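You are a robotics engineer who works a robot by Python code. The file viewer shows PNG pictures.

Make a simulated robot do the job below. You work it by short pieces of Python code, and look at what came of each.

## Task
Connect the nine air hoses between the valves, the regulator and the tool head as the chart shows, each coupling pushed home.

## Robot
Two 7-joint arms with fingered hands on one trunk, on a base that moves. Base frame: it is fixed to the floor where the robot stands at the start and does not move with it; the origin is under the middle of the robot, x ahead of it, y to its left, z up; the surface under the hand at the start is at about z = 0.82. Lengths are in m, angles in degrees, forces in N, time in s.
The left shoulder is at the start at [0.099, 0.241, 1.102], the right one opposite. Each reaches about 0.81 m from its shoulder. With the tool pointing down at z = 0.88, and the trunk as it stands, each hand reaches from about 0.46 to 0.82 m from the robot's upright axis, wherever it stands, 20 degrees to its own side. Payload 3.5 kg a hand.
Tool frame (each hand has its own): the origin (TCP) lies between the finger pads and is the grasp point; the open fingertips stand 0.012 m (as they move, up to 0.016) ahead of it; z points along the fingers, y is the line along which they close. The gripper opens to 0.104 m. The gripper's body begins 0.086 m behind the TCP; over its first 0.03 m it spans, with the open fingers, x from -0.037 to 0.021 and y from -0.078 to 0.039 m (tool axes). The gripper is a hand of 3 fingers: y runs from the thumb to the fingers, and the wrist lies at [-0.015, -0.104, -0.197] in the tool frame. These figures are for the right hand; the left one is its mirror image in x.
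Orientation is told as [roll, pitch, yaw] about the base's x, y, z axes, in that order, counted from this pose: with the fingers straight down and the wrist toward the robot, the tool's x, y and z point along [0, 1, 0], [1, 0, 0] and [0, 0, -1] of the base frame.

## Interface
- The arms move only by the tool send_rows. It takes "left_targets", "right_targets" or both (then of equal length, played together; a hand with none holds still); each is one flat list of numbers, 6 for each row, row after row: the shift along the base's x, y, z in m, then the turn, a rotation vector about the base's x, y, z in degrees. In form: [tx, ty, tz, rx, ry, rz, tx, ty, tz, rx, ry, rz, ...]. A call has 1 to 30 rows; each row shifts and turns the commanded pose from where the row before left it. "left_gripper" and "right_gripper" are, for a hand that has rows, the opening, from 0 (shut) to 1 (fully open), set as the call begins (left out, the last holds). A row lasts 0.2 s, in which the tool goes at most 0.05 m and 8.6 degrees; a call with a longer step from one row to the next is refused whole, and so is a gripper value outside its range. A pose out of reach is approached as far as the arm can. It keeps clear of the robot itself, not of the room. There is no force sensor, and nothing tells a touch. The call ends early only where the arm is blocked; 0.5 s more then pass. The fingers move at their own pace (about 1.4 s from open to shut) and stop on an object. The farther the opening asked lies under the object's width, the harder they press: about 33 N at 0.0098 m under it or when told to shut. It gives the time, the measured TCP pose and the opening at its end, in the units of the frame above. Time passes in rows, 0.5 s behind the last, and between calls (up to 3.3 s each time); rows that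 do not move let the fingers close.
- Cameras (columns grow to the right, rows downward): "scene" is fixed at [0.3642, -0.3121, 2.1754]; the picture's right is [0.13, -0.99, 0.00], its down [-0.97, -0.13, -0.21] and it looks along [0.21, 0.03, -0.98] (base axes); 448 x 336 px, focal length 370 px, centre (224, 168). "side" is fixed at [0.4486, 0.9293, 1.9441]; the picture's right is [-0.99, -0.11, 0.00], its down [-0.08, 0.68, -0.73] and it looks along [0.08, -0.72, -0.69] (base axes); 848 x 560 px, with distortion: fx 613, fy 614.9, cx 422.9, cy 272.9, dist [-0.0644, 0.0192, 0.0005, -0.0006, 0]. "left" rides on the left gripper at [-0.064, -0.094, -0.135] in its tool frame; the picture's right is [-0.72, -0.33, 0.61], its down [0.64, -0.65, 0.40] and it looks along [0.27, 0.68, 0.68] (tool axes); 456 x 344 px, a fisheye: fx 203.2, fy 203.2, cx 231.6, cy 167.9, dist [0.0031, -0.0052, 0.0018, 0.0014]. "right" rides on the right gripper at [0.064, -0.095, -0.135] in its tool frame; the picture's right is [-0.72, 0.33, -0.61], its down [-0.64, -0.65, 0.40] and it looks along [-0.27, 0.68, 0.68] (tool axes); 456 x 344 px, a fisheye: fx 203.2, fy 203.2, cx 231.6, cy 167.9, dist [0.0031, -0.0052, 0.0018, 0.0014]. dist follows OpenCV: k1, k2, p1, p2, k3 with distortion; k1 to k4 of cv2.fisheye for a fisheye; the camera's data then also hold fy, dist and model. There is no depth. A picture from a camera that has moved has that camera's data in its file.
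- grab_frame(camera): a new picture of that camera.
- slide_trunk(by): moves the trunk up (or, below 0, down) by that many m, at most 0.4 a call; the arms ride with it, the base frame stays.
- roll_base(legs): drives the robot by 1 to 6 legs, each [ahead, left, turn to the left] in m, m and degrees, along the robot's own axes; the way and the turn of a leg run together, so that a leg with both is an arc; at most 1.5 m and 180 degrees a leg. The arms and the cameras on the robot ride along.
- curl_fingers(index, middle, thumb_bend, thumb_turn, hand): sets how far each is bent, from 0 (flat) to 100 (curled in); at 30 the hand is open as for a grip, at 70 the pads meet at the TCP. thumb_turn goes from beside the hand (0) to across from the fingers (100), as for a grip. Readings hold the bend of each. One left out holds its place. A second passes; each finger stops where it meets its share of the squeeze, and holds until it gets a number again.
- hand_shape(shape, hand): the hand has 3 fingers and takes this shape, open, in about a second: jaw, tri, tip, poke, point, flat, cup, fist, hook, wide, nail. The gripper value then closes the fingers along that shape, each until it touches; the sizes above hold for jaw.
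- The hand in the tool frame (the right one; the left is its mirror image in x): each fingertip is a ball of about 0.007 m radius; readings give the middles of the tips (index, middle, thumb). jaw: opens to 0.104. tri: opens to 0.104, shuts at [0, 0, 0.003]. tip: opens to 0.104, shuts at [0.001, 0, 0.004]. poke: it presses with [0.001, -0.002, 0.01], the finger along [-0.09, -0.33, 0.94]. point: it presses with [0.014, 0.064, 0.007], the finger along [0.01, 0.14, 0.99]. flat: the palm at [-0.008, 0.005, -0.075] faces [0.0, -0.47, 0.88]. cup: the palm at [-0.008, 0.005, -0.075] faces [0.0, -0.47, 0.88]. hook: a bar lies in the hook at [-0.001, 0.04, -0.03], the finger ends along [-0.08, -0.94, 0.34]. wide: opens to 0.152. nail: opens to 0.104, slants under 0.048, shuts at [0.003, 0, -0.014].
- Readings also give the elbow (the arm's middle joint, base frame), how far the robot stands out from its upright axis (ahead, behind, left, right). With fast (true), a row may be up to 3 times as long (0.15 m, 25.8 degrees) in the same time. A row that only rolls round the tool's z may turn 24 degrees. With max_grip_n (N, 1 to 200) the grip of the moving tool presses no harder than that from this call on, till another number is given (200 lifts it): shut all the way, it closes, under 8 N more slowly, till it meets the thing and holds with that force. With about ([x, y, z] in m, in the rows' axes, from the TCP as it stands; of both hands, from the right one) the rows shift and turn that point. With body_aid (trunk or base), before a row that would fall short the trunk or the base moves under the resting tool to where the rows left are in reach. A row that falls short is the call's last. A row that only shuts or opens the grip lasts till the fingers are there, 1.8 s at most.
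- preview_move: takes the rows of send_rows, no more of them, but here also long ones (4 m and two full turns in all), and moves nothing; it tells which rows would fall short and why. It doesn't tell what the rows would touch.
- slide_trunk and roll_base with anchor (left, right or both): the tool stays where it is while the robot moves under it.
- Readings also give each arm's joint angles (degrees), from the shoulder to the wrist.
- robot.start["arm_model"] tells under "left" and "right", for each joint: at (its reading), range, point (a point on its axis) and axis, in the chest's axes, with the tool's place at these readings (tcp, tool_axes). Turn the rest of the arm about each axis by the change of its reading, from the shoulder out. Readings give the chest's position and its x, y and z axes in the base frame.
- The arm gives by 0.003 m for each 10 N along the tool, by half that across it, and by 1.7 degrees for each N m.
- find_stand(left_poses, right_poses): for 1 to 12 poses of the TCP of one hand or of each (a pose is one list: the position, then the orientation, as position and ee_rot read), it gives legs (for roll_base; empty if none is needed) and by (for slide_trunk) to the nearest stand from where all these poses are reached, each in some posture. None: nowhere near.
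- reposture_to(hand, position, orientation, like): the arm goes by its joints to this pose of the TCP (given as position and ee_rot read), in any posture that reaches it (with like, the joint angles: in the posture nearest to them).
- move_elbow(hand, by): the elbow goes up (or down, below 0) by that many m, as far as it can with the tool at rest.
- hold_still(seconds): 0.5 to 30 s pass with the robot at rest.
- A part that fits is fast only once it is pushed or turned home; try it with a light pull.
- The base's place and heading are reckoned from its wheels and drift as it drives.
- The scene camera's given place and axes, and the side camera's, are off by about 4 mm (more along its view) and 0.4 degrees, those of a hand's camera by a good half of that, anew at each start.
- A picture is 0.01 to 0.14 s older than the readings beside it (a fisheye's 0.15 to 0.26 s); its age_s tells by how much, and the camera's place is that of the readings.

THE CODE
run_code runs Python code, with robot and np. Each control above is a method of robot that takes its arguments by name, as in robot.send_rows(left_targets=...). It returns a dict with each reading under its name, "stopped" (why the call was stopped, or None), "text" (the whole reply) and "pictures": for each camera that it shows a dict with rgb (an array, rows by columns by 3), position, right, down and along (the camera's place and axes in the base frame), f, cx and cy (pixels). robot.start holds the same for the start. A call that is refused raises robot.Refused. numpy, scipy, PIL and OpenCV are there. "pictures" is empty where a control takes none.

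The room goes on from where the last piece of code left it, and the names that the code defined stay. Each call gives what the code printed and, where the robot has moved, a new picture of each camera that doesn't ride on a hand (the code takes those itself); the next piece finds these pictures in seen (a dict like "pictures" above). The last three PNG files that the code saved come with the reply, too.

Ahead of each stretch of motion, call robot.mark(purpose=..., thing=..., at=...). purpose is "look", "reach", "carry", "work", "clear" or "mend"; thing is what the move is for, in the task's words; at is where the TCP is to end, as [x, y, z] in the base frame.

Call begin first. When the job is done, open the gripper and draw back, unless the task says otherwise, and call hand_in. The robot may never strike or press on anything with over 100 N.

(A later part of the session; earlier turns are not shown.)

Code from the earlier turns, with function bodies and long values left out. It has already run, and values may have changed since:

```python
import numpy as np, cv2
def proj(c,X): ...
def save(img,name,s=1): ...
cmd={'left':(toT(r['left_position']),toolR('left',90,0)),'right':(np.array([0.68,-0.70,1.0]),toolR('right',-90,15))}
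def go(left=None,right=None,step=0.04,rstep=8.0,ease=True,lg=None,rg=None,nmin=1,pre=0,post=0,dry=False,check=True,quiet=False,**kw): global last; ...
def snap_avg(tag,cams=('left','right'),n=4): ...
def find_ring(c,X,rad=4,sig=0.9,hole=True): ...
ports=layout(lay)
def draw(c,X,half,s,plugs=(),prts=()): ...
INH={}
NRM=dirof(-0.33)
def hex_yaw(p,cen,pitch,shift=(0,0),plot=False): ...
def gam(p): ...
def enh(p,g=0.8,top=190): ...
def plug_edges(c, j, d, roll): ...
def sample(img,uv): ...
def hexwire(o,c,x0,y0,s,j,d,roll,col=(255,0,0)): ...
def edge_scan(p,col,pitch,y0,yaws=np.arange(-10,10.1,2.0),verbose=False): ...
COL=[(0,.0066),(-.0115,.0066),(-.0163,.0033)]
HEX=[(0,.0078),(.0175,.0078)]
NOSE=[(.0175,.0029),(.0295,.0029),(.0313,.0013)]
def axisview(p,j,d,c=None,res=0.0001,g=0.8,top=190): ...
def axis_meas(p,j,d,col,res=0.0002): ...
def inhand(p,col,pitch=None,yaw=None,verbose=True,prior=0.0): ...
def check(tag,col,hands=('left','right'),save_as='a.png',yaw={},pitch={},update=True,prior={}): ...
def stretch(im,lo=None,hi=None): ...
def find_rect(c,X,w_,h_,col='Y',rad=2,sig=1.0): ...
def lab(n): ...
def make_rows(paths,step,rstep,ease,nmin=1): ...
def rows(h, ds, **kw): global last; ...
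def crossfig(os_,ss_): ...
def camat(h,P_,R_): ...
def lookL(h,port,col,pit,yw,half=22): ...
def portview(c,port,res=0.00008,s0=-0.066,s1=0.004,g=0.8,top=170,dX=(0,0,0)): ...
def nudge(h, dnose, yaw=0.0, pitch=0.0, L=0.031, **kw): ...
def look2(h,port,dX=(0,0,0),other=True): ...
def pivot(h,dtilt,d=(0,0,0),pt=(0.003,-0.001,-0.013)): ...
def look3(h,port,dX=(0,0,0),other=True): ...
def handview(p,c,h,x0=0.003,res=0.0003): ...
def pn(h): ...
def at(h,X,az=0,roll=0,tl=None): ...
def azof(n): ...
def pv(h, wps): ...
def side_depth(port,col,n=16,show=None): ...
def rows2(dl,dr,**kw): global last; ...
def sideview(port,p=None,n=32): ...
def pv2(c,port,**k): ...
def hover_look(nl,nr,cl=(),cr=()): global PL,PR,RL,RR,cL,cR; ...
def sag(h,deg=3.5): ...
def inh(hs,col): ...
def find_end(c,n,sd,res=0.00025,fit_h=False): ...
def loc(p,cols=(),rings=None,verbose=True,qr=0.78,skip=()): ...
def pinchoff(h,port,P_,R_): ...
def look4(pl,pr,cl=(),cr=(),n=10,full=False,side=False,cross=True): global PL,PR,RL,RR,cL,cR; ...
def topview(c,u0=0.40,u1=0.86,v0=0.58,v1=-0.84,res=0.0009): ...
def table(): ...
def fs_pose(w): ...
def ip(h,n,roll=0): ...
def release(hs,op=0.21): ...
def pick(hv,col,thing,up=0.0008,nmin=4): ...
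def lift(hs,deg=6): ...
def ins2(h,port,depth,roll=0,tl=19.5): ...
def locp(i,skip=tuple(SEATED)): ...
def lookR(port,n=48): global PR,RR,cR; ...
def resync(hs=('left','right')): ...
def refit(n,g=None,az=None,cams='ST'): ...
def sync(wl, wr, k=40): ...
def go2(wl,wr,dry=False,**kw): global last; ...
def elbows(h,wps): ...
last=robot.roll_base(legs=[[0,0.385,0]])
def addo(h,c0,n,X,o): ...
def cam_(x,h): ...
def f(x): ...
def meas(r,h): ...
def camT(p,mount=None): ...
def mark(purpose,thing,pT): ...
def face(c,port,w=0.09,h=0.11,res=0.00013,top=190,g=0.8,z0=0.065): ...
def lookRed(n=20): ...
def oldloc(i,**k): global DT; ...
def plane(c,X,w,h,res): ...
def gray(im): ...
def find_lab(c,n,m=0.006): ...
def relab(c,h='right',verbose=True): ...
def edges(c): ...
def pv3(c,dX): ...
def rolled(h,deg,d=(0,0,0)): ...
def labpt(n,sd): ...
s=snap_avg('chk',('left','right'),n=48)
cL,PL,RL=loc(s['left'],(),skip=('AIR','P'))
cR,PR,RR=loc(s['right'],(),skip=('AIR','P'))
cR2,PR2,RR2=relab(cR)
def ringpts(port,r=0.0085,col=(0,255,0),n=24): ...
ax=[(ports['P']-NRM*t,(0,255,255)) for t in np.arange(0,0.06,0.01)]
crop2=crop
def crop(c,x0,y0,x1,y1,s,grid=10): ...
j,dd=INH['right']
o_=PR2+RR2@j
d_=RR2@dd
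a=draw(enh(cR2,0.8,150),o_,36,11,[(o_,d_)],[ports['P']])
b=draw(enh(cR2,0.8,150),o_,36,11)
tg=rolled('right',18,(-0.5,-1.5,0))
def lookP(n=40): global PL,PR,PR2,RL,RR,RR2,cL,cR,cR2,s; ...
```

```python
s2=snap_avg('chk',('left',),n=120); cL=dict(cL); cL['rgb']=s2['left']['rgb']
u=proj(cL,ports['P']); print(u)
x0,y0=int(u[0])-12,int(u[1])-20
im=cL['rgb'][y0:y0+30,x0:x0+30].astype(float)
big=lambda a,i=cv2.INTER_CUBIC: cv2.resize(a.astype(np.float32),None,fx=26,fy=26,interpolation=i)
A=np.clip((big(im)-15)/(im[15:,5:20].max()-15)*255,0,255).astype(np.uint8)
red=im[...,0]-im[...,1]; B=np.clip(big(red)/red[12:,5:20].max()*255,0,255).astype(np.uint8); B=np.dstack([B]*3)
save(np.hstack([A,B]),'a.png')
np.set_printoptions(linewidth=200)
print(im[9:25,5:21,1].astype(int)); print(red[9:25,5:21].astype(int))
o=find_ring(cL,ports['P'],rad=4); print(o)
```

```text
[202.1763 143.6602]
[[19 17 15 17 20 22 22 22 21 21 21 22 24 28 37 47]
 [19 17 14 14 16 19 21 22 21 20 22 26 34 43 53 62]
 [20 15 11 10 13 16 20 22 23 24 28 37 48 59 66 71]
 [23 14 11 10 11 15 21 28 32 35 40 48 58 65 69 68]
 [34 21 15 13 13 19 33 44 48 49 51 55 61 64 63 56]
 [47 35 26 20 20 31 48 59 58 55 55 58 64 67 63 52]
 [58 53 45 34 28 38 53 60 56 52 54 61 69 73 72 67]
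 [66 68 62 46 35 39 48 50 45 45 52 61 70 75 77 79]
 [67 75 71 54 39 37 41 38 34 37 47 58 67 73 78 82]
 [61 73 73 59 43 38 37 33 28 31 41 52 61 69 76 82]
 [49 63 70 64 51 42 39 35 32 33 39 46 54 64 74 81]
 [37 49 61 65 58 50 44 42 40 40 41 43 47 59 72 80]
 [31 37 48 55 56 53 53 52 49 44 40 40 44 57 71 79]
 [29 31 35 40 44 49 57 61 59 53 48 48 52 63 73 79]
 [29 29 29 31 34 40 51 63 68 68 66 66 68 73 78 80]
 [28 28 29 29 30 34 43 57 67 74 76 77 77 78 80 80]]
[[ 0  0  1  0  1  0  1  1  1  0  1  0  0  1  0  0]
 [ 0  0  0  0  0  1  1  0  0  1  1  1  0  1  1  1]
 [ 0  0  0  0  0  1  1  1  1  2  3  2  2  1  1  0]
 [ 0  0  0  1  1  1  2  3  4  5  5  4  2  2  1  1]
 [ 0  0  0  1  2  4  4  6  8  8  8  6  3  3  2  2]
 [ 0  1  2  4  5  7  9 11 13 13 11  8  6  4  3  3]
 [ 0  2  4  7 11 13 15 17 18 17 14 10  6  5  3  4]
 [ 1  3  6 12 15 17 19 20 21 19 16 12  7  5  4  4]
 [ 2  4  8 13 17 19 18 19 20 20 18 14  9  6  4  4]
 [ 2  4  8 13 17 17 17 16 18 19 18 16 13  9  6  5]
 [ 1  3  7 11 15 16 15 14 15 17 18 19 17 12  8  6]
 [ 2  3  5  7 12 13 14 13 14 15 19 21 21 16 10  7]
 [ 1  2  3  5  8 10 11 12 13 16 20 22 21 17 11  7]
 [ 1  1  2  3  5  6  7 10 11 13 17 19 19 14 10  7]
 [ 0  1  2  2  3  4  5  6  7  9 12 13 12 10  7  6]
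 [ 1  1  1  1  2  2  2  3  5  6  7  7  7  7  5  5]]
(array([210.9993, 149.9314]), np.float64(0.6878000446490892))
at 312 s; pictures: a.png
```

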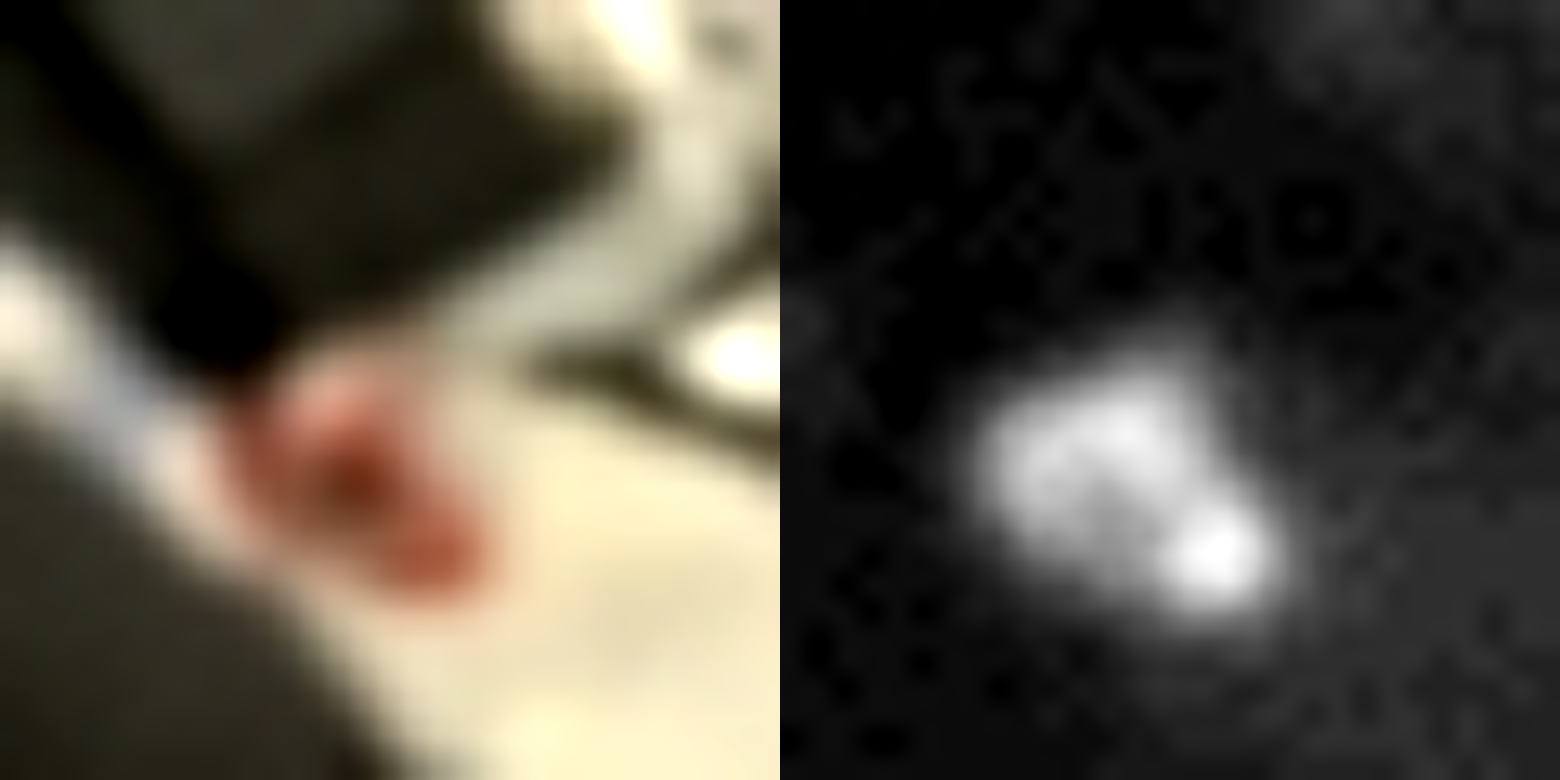

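```python
mark('carry','red hose plug to P',cmd['right'][0]+[0.001,0.0016,-0.0013])
rows2(None,[[1.0,1.6,-1.3]],max_grip_n=12)
lookP(100)
def ringzoom(c,port,du=(-12,-20)):
    u=proj(c,ports[port]); x0,y0=int(u[0])+du[0],int(u[1])+du[1]
    im=c['rgb'][y0:y0+30,x0:x0+30].astype(float)
    big=lambda a,i=cv2.INTER_CUBIC: cv2.resize(a.astype(np.float32),None,fx=26,fy=26,interpolation=i)
    A=np.clip((big(im)-15)/(im[15:,5:20].max()-15)*255,0,255).astype(np.uint8)
    red=im[...,0]-im[...,1]; B=np.clip(big(red)/red[12:,5:20].max()*255,0,255).astype(np.uint8)
    return np.hstack([A,np.dstack([B]*3)])
save(ringzoom(cL,'P'),'b.png')
```

```text
t=312.1 n=1 right pos [0.7789 0.13   0.8995] err_mm [-2.   0.6 -0.7] rot_err [-0.3 -0.  -0.3] gap 0.0074 bend [75.0, 100.0, 50.0, 100.0] q [93, 23, -88, 66, 100, -52, -58]
left tcp [0.7779 0.2766 0.9003] -cmd [-1.8  0.3 -0.9] rot [ 0.3 -0.2  0.1] 
right tcp [0.7791 0.1296 0.8987] -cmd [-1.8  0.2 -1.5] rot [-0.3  0.1 -0.3] 
labels [(array([ 0. , -0.7, -1.9]), 0.85)] shift [0.7 0.8 1.5] [-0.02 -0.    0.01]
   right pinch-port u -39.5 v 2.8 z -1.7
   left pinch-port u -42.2 v -1.4 z -2.3
at 312 s; pictures: scene, side, a.png, c.png, b.png
```

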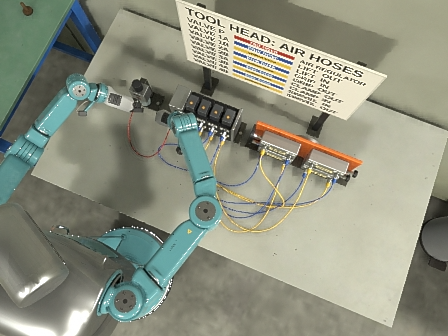

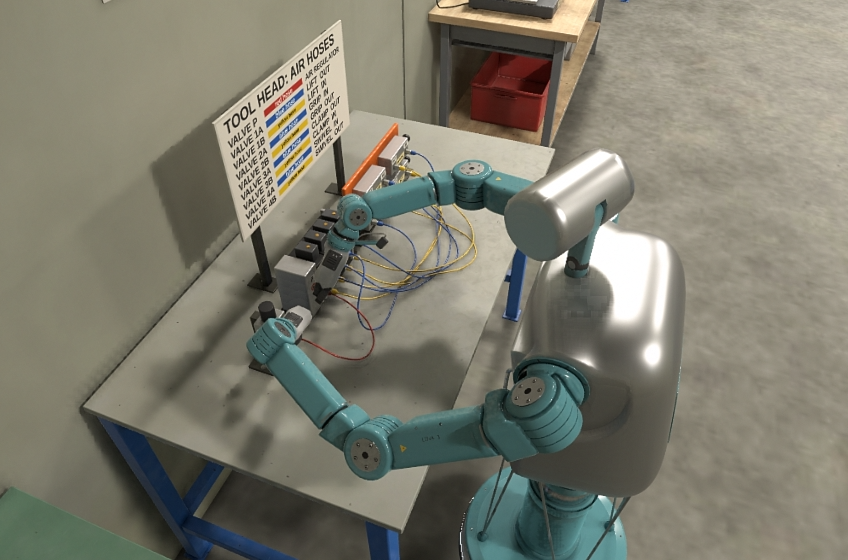

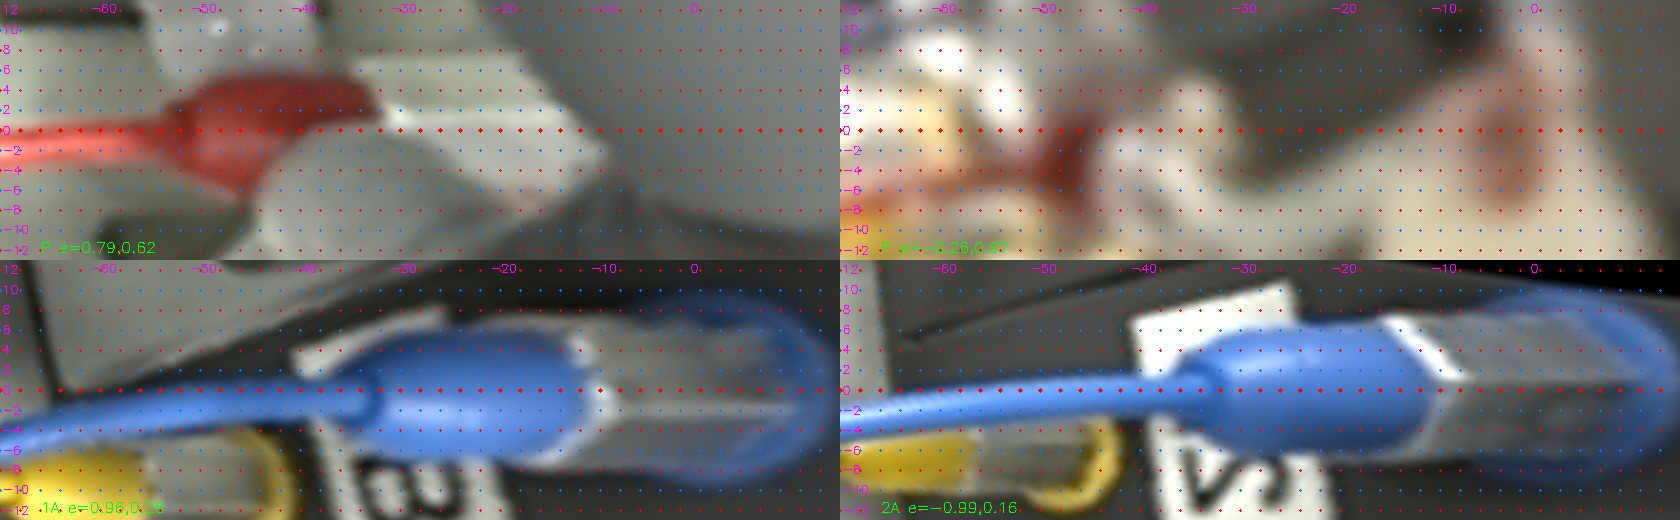

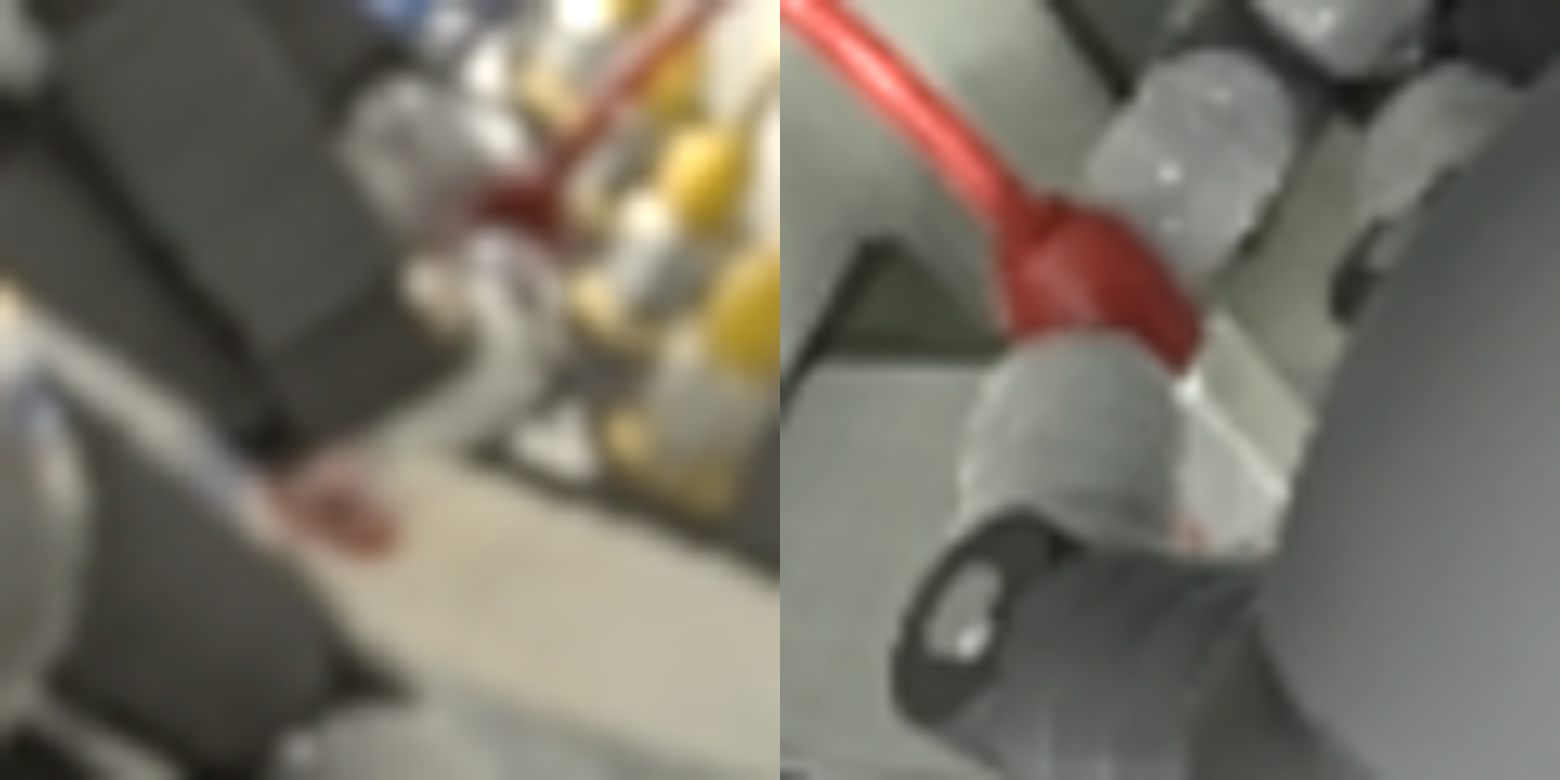

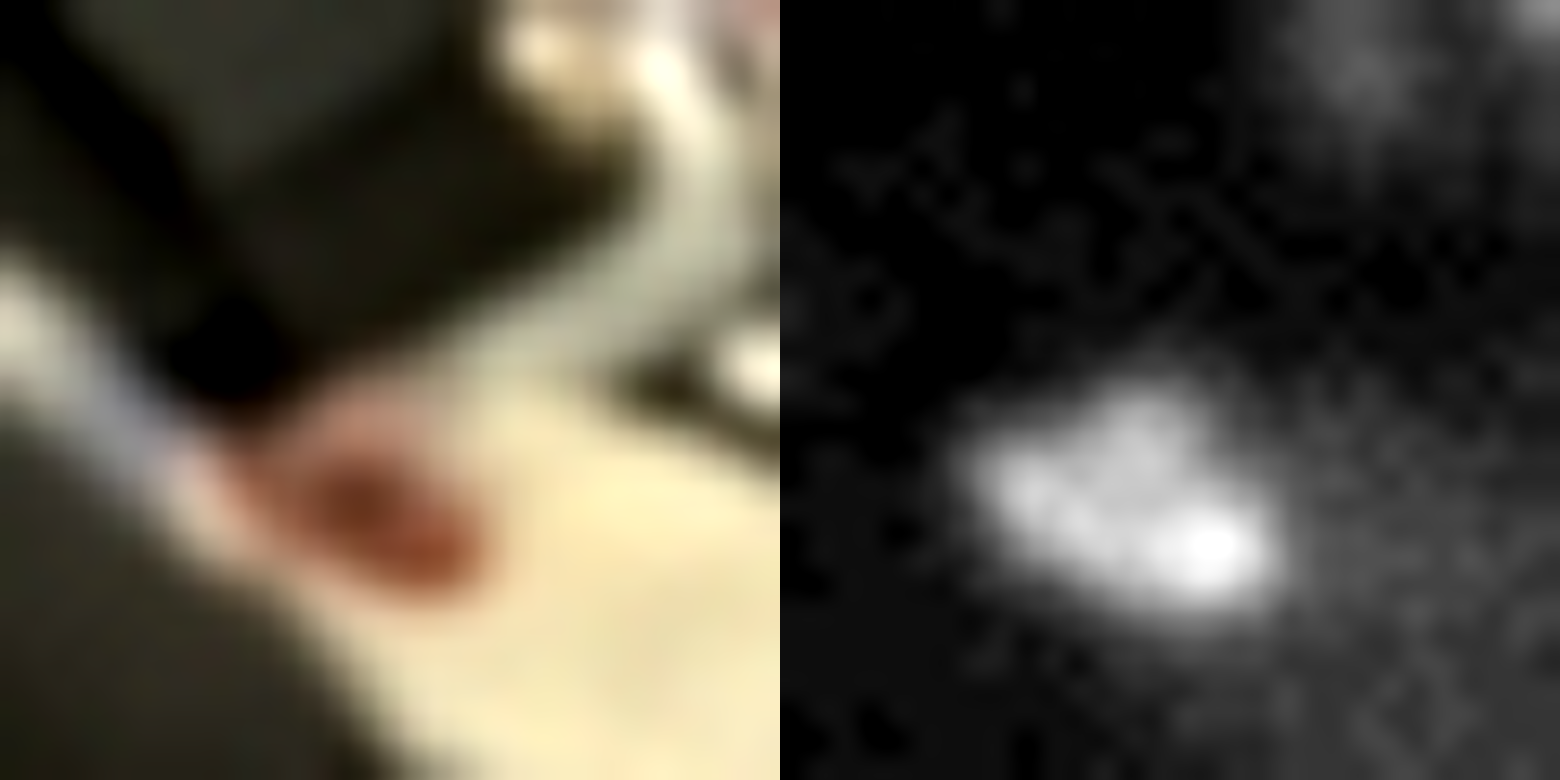

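```python
mark('work','red hose plug into P',cmd['right'][0]+[0.007,0,0])
rows2(None,[[2.5,0.3,-0.4],[2.3,0,0],[2.2,0,0]],max_grip_n=12)
lookP(60)
save(ringzoom(cL,'P'),'b.png')
```

```text
t=313.2 n=3 right pos [0.7855 0.1316 0.8994] err_mm [-2.4  1.9 -0.4] rot_err [-0.3  0.1 -0.2] gap 0.0072 bend [75.0, 100.0, 50.0, 100.0] q [93, 22, -88, 63, 100, -53, -60]
left tcp [0.7778 0.2766 0.9004] -cmd [-1.8  0.2 -0.8] rot [ 0.3 -0.2  0.1] 
right tcp [0.7854 0.1313 0.8986] -cmd [-2.5  1.6 -1.2] rot [-0.3  0.1 -0.2] 
labels [(array([ 0. , -2.9,  0.8]), 0.87)] shift [-0.7  2.7 -0.4] [-0.01 -0.    0.01]
   right pinch-port u -34.6 v 6.3 z -3.7
   left pinch-port u -42.3 v -1.4 z -2.2
at 313 s; pictures: scene, side, a.png, c.png, b.png
```

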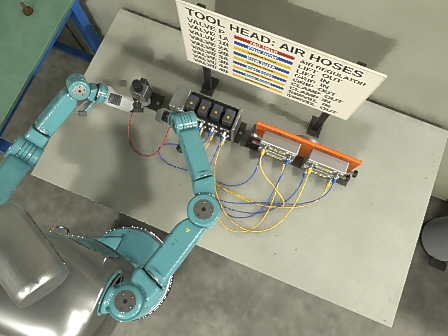

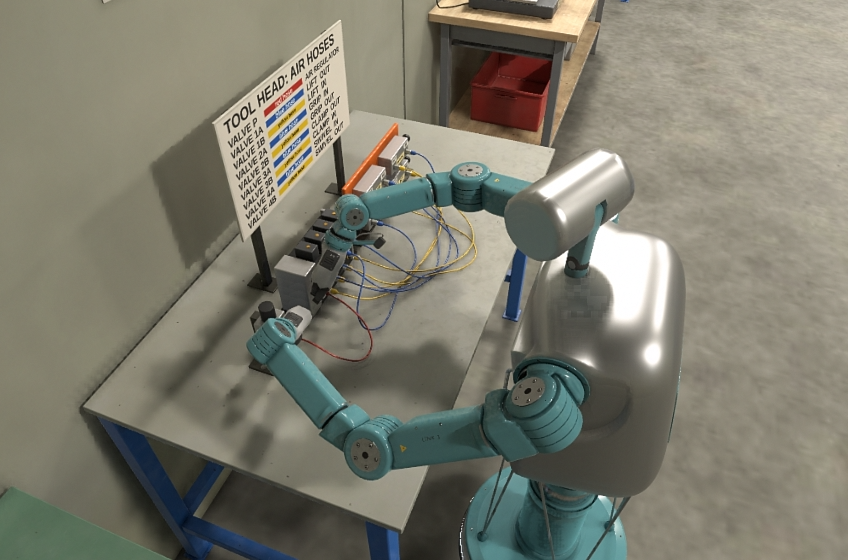

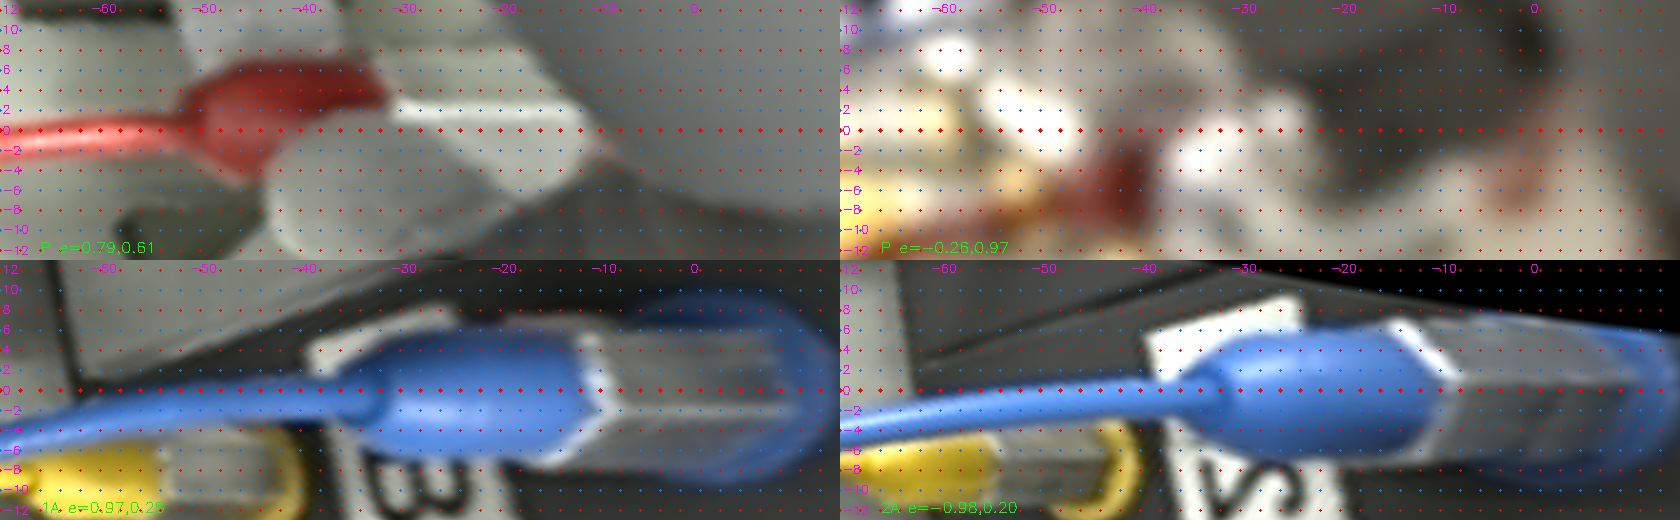

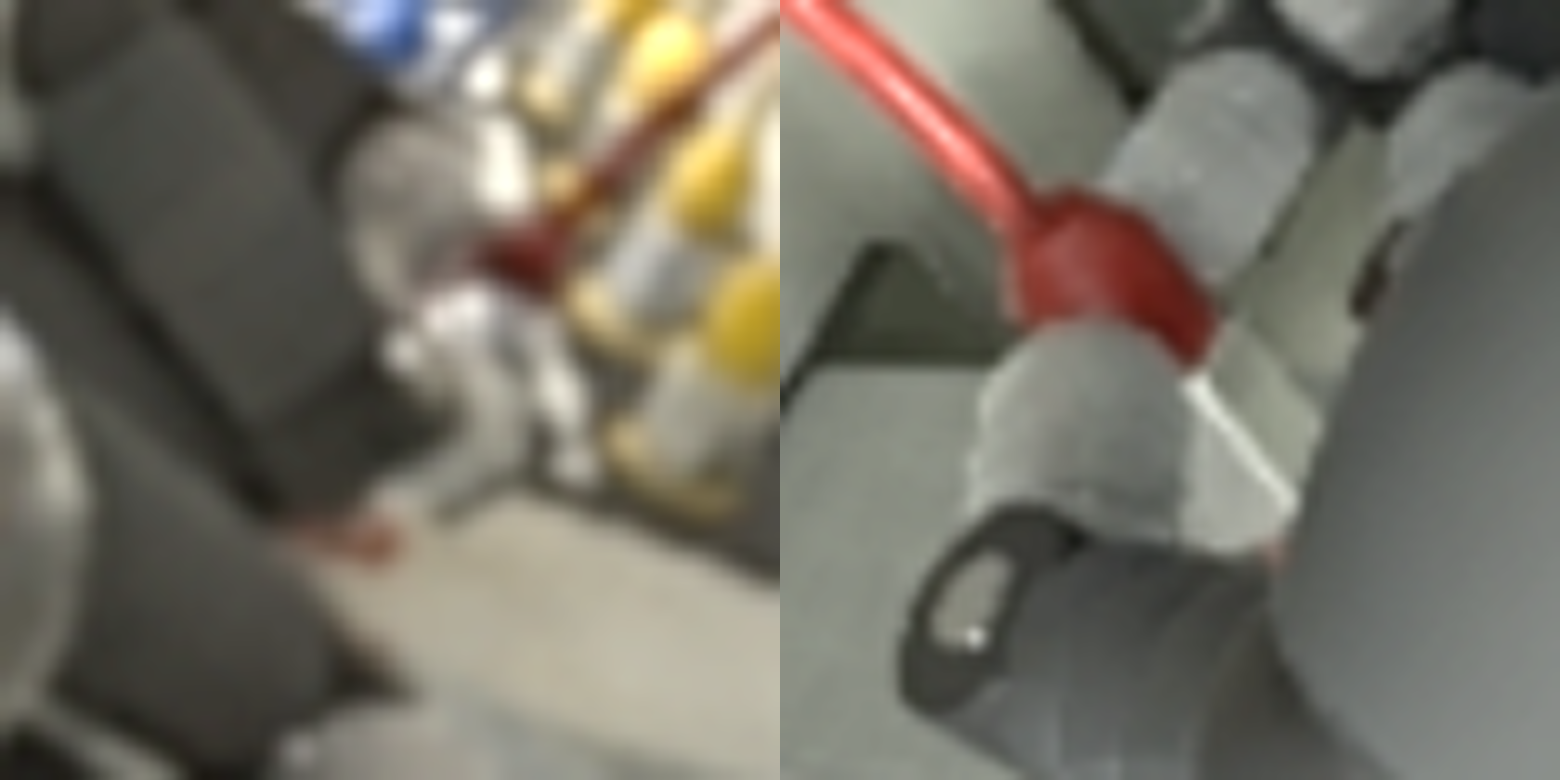

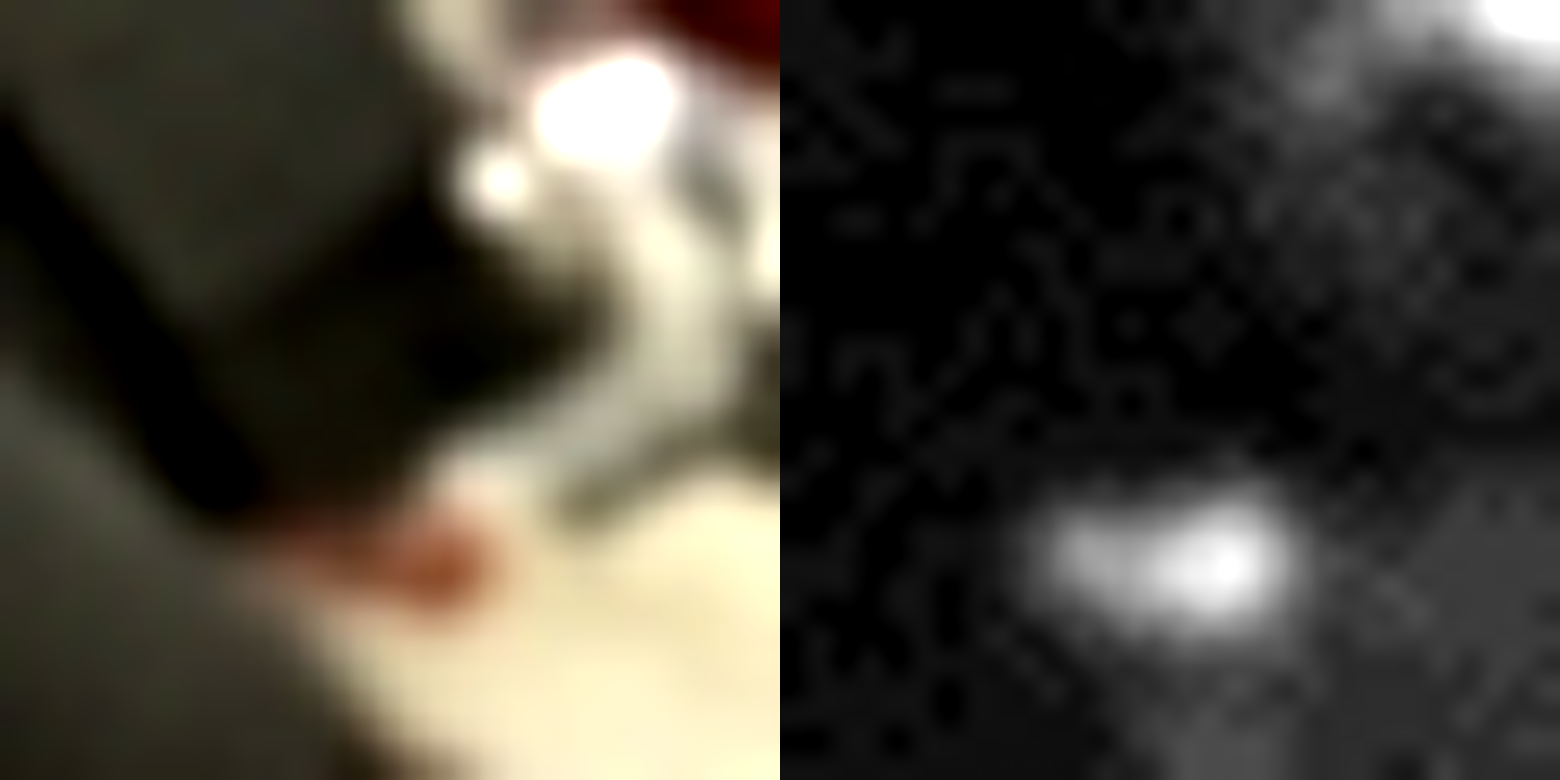

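```python
prevL,prevR=cL,cR2
rows2(None,[[1.5,-1.7,1.5],[1.5,-1.7,1.5]],max_grip_n=12)
lookP(60)
save(ringzoom(cL,'P'),'b.png')
```

```text
t=314.1 n=2 right pos [0.7882 0.1299 0.9029] err_mm [-2.7  3.6  0.1] rot_err [-0.3  0.1 -0.3] gap 0.0073 bend [75.0, 100.0, 50.0, 100.0] q [93, 22, -87, 62, 101, -54, -61]
left tcp [0.7777 0.2767 0.9004] -cmd [-1.9  0.4 -0.8] rot [ 0.3 -0.2  0.1] 
right tcp [0.7889 0.1302 0.9019] -cmd [-2.   3.9 -0.9] rot [-0.3  0.1 -0.2] *3B(1.1,-1.0)
labels [(array([ 0. , -0.7,  0.3]), 0.77)] shift [-0.2  0.7 -0.1] [-0. -0.  0.]
   right pinch-port u -30.5 v 3.1 z -0.2
   left pinch-port u -42.4 v -1.3 z -2.2
at 314 s; pictures: scene, side, a.png, c.png, b.png
```

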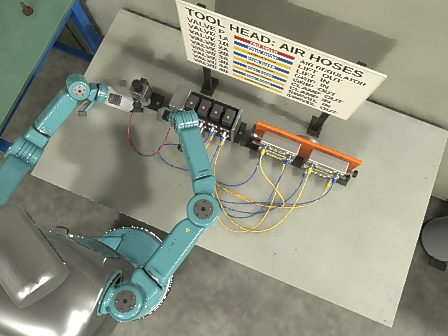

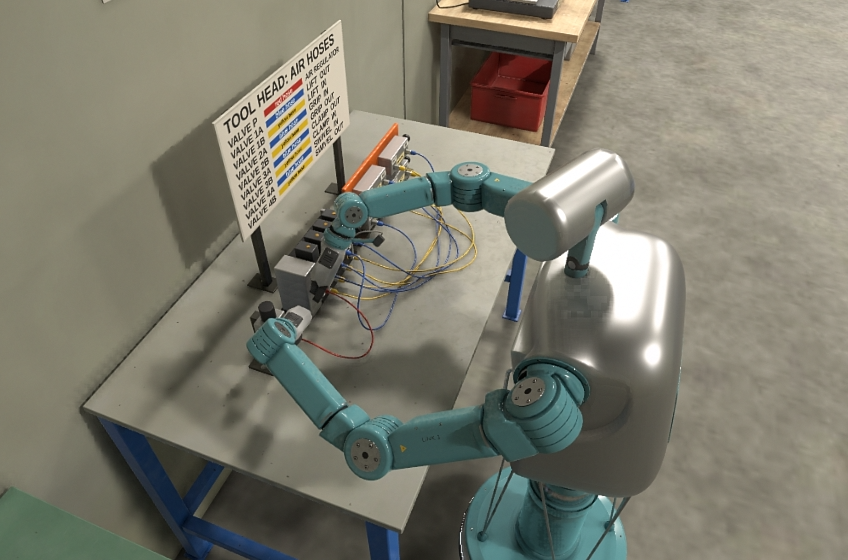

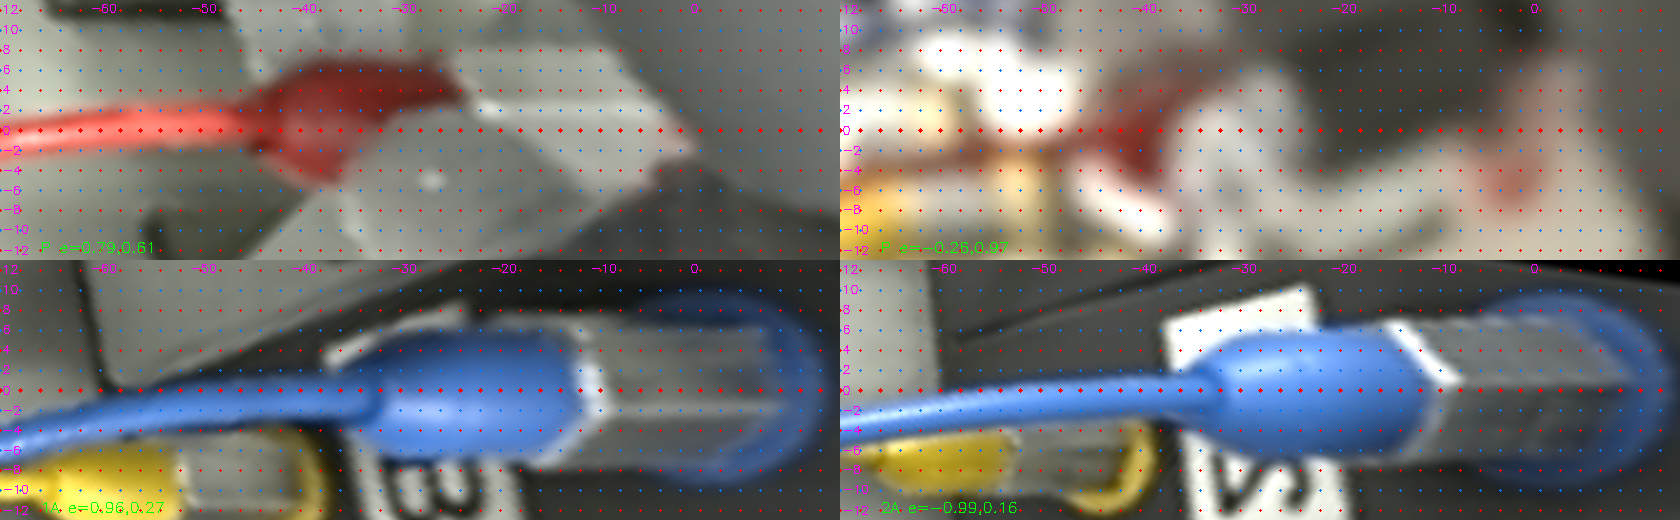

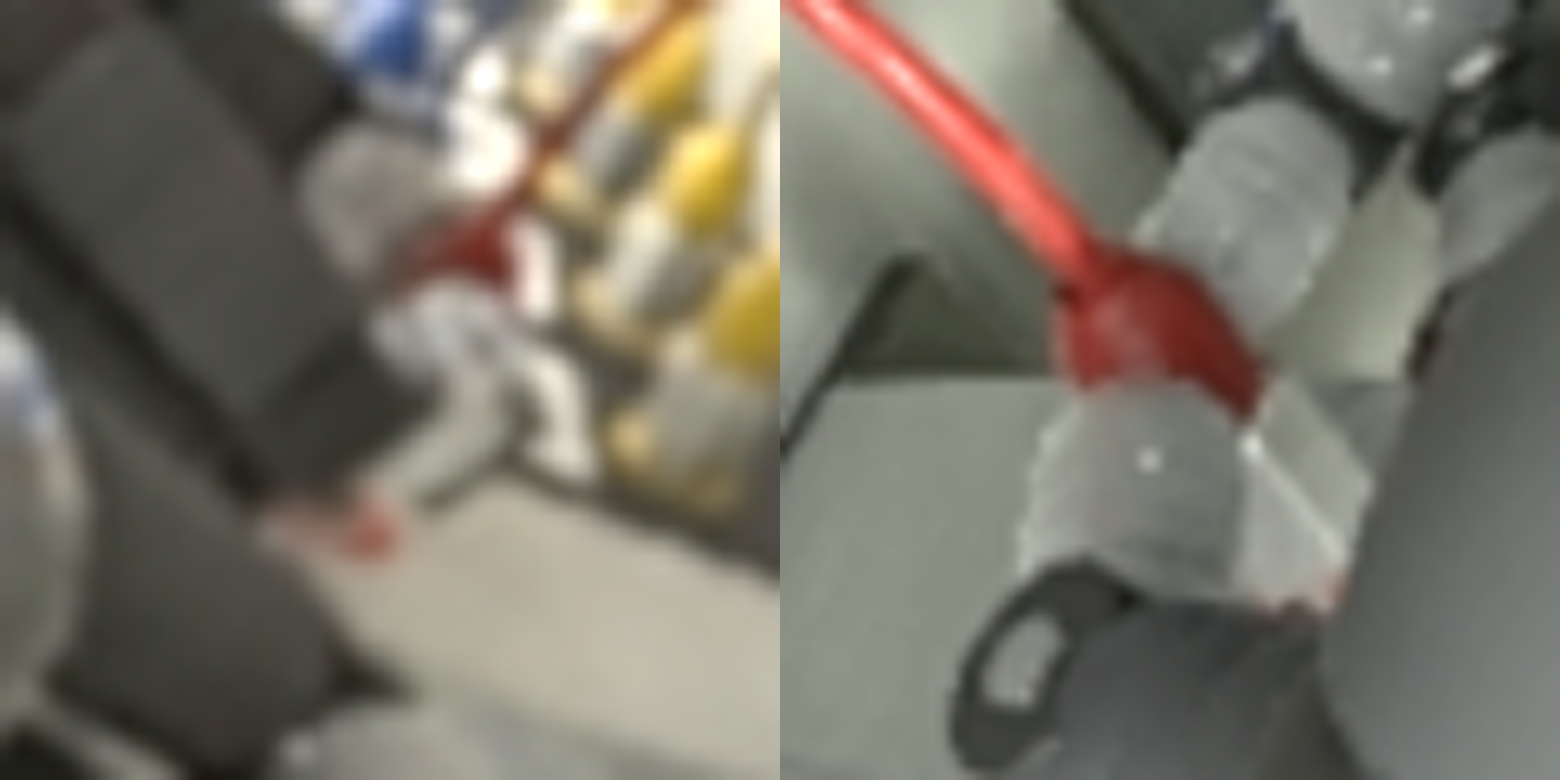

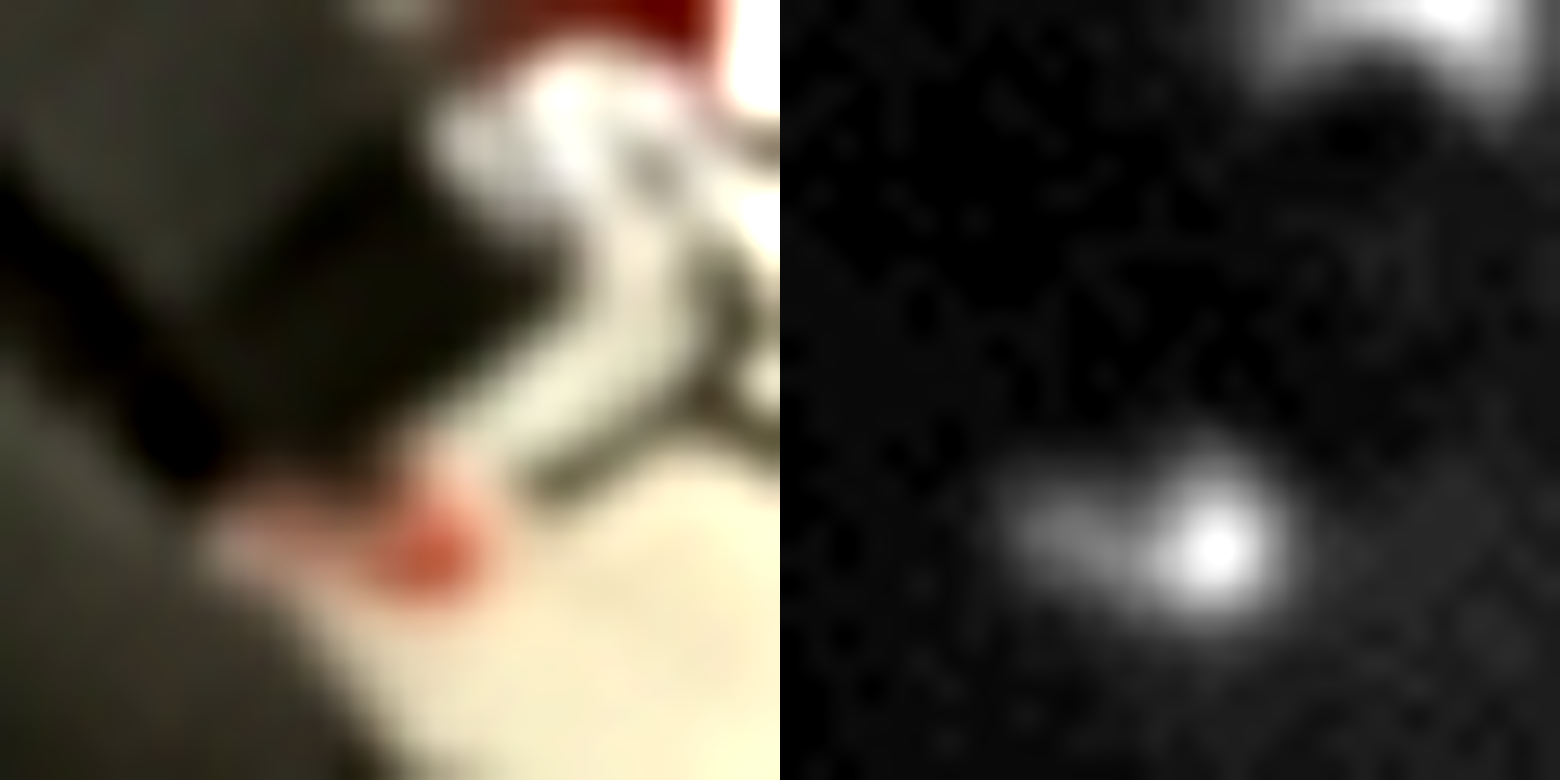

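```python
mark('work','red hose plug pushed home in P',cmd['right'][0]+[0.009,0,0])
rows2(None,[[0,0,0],[3.5,-0.35,0],[3.5,-0.35,0],[3.5,-0.35,0],[3,-0.3,0]],max_grip_n=24)
lookP(40)
save(ringzoom(cL,'P'),'b.png')
```

```text
t=315.5 n=5 right pos [0.7962 0.1296 0.9016] err_mm [-8.2  4.7 -1.2] rot_err [-0.4  0.4  0.2] gap 0.0072 bend [75.0, 100.0, 50.0, 100.0] q [93, 19, -86, 56, 102, -55, -64]
left tcp [0.7763 0.2763 0.9021] -cmd [-3.3 -0.1  0.9] rot [ 0.3 -0.4  0.2] 
right tcp [0.7969 0.1303 0.9021] -cmd [-7.5  5.4 -0.7] rot [-0.3  0.4  0.2] *1A(1.2,-0.4) *3B(0.6,-0.4)
labels [(array([0. , 0.6, 0.2]), 0.8)] shift [-0.1 -0.5 -0.1] [ 0.01 -0.   -0.  ]
   right pinch-port u -22.4 v 2.0 z 0.1
   left pinch-port u -43.8 v -1.8 z -0.5
at 316 s; pictures: scene, side, a.png, c.png, b.png
```

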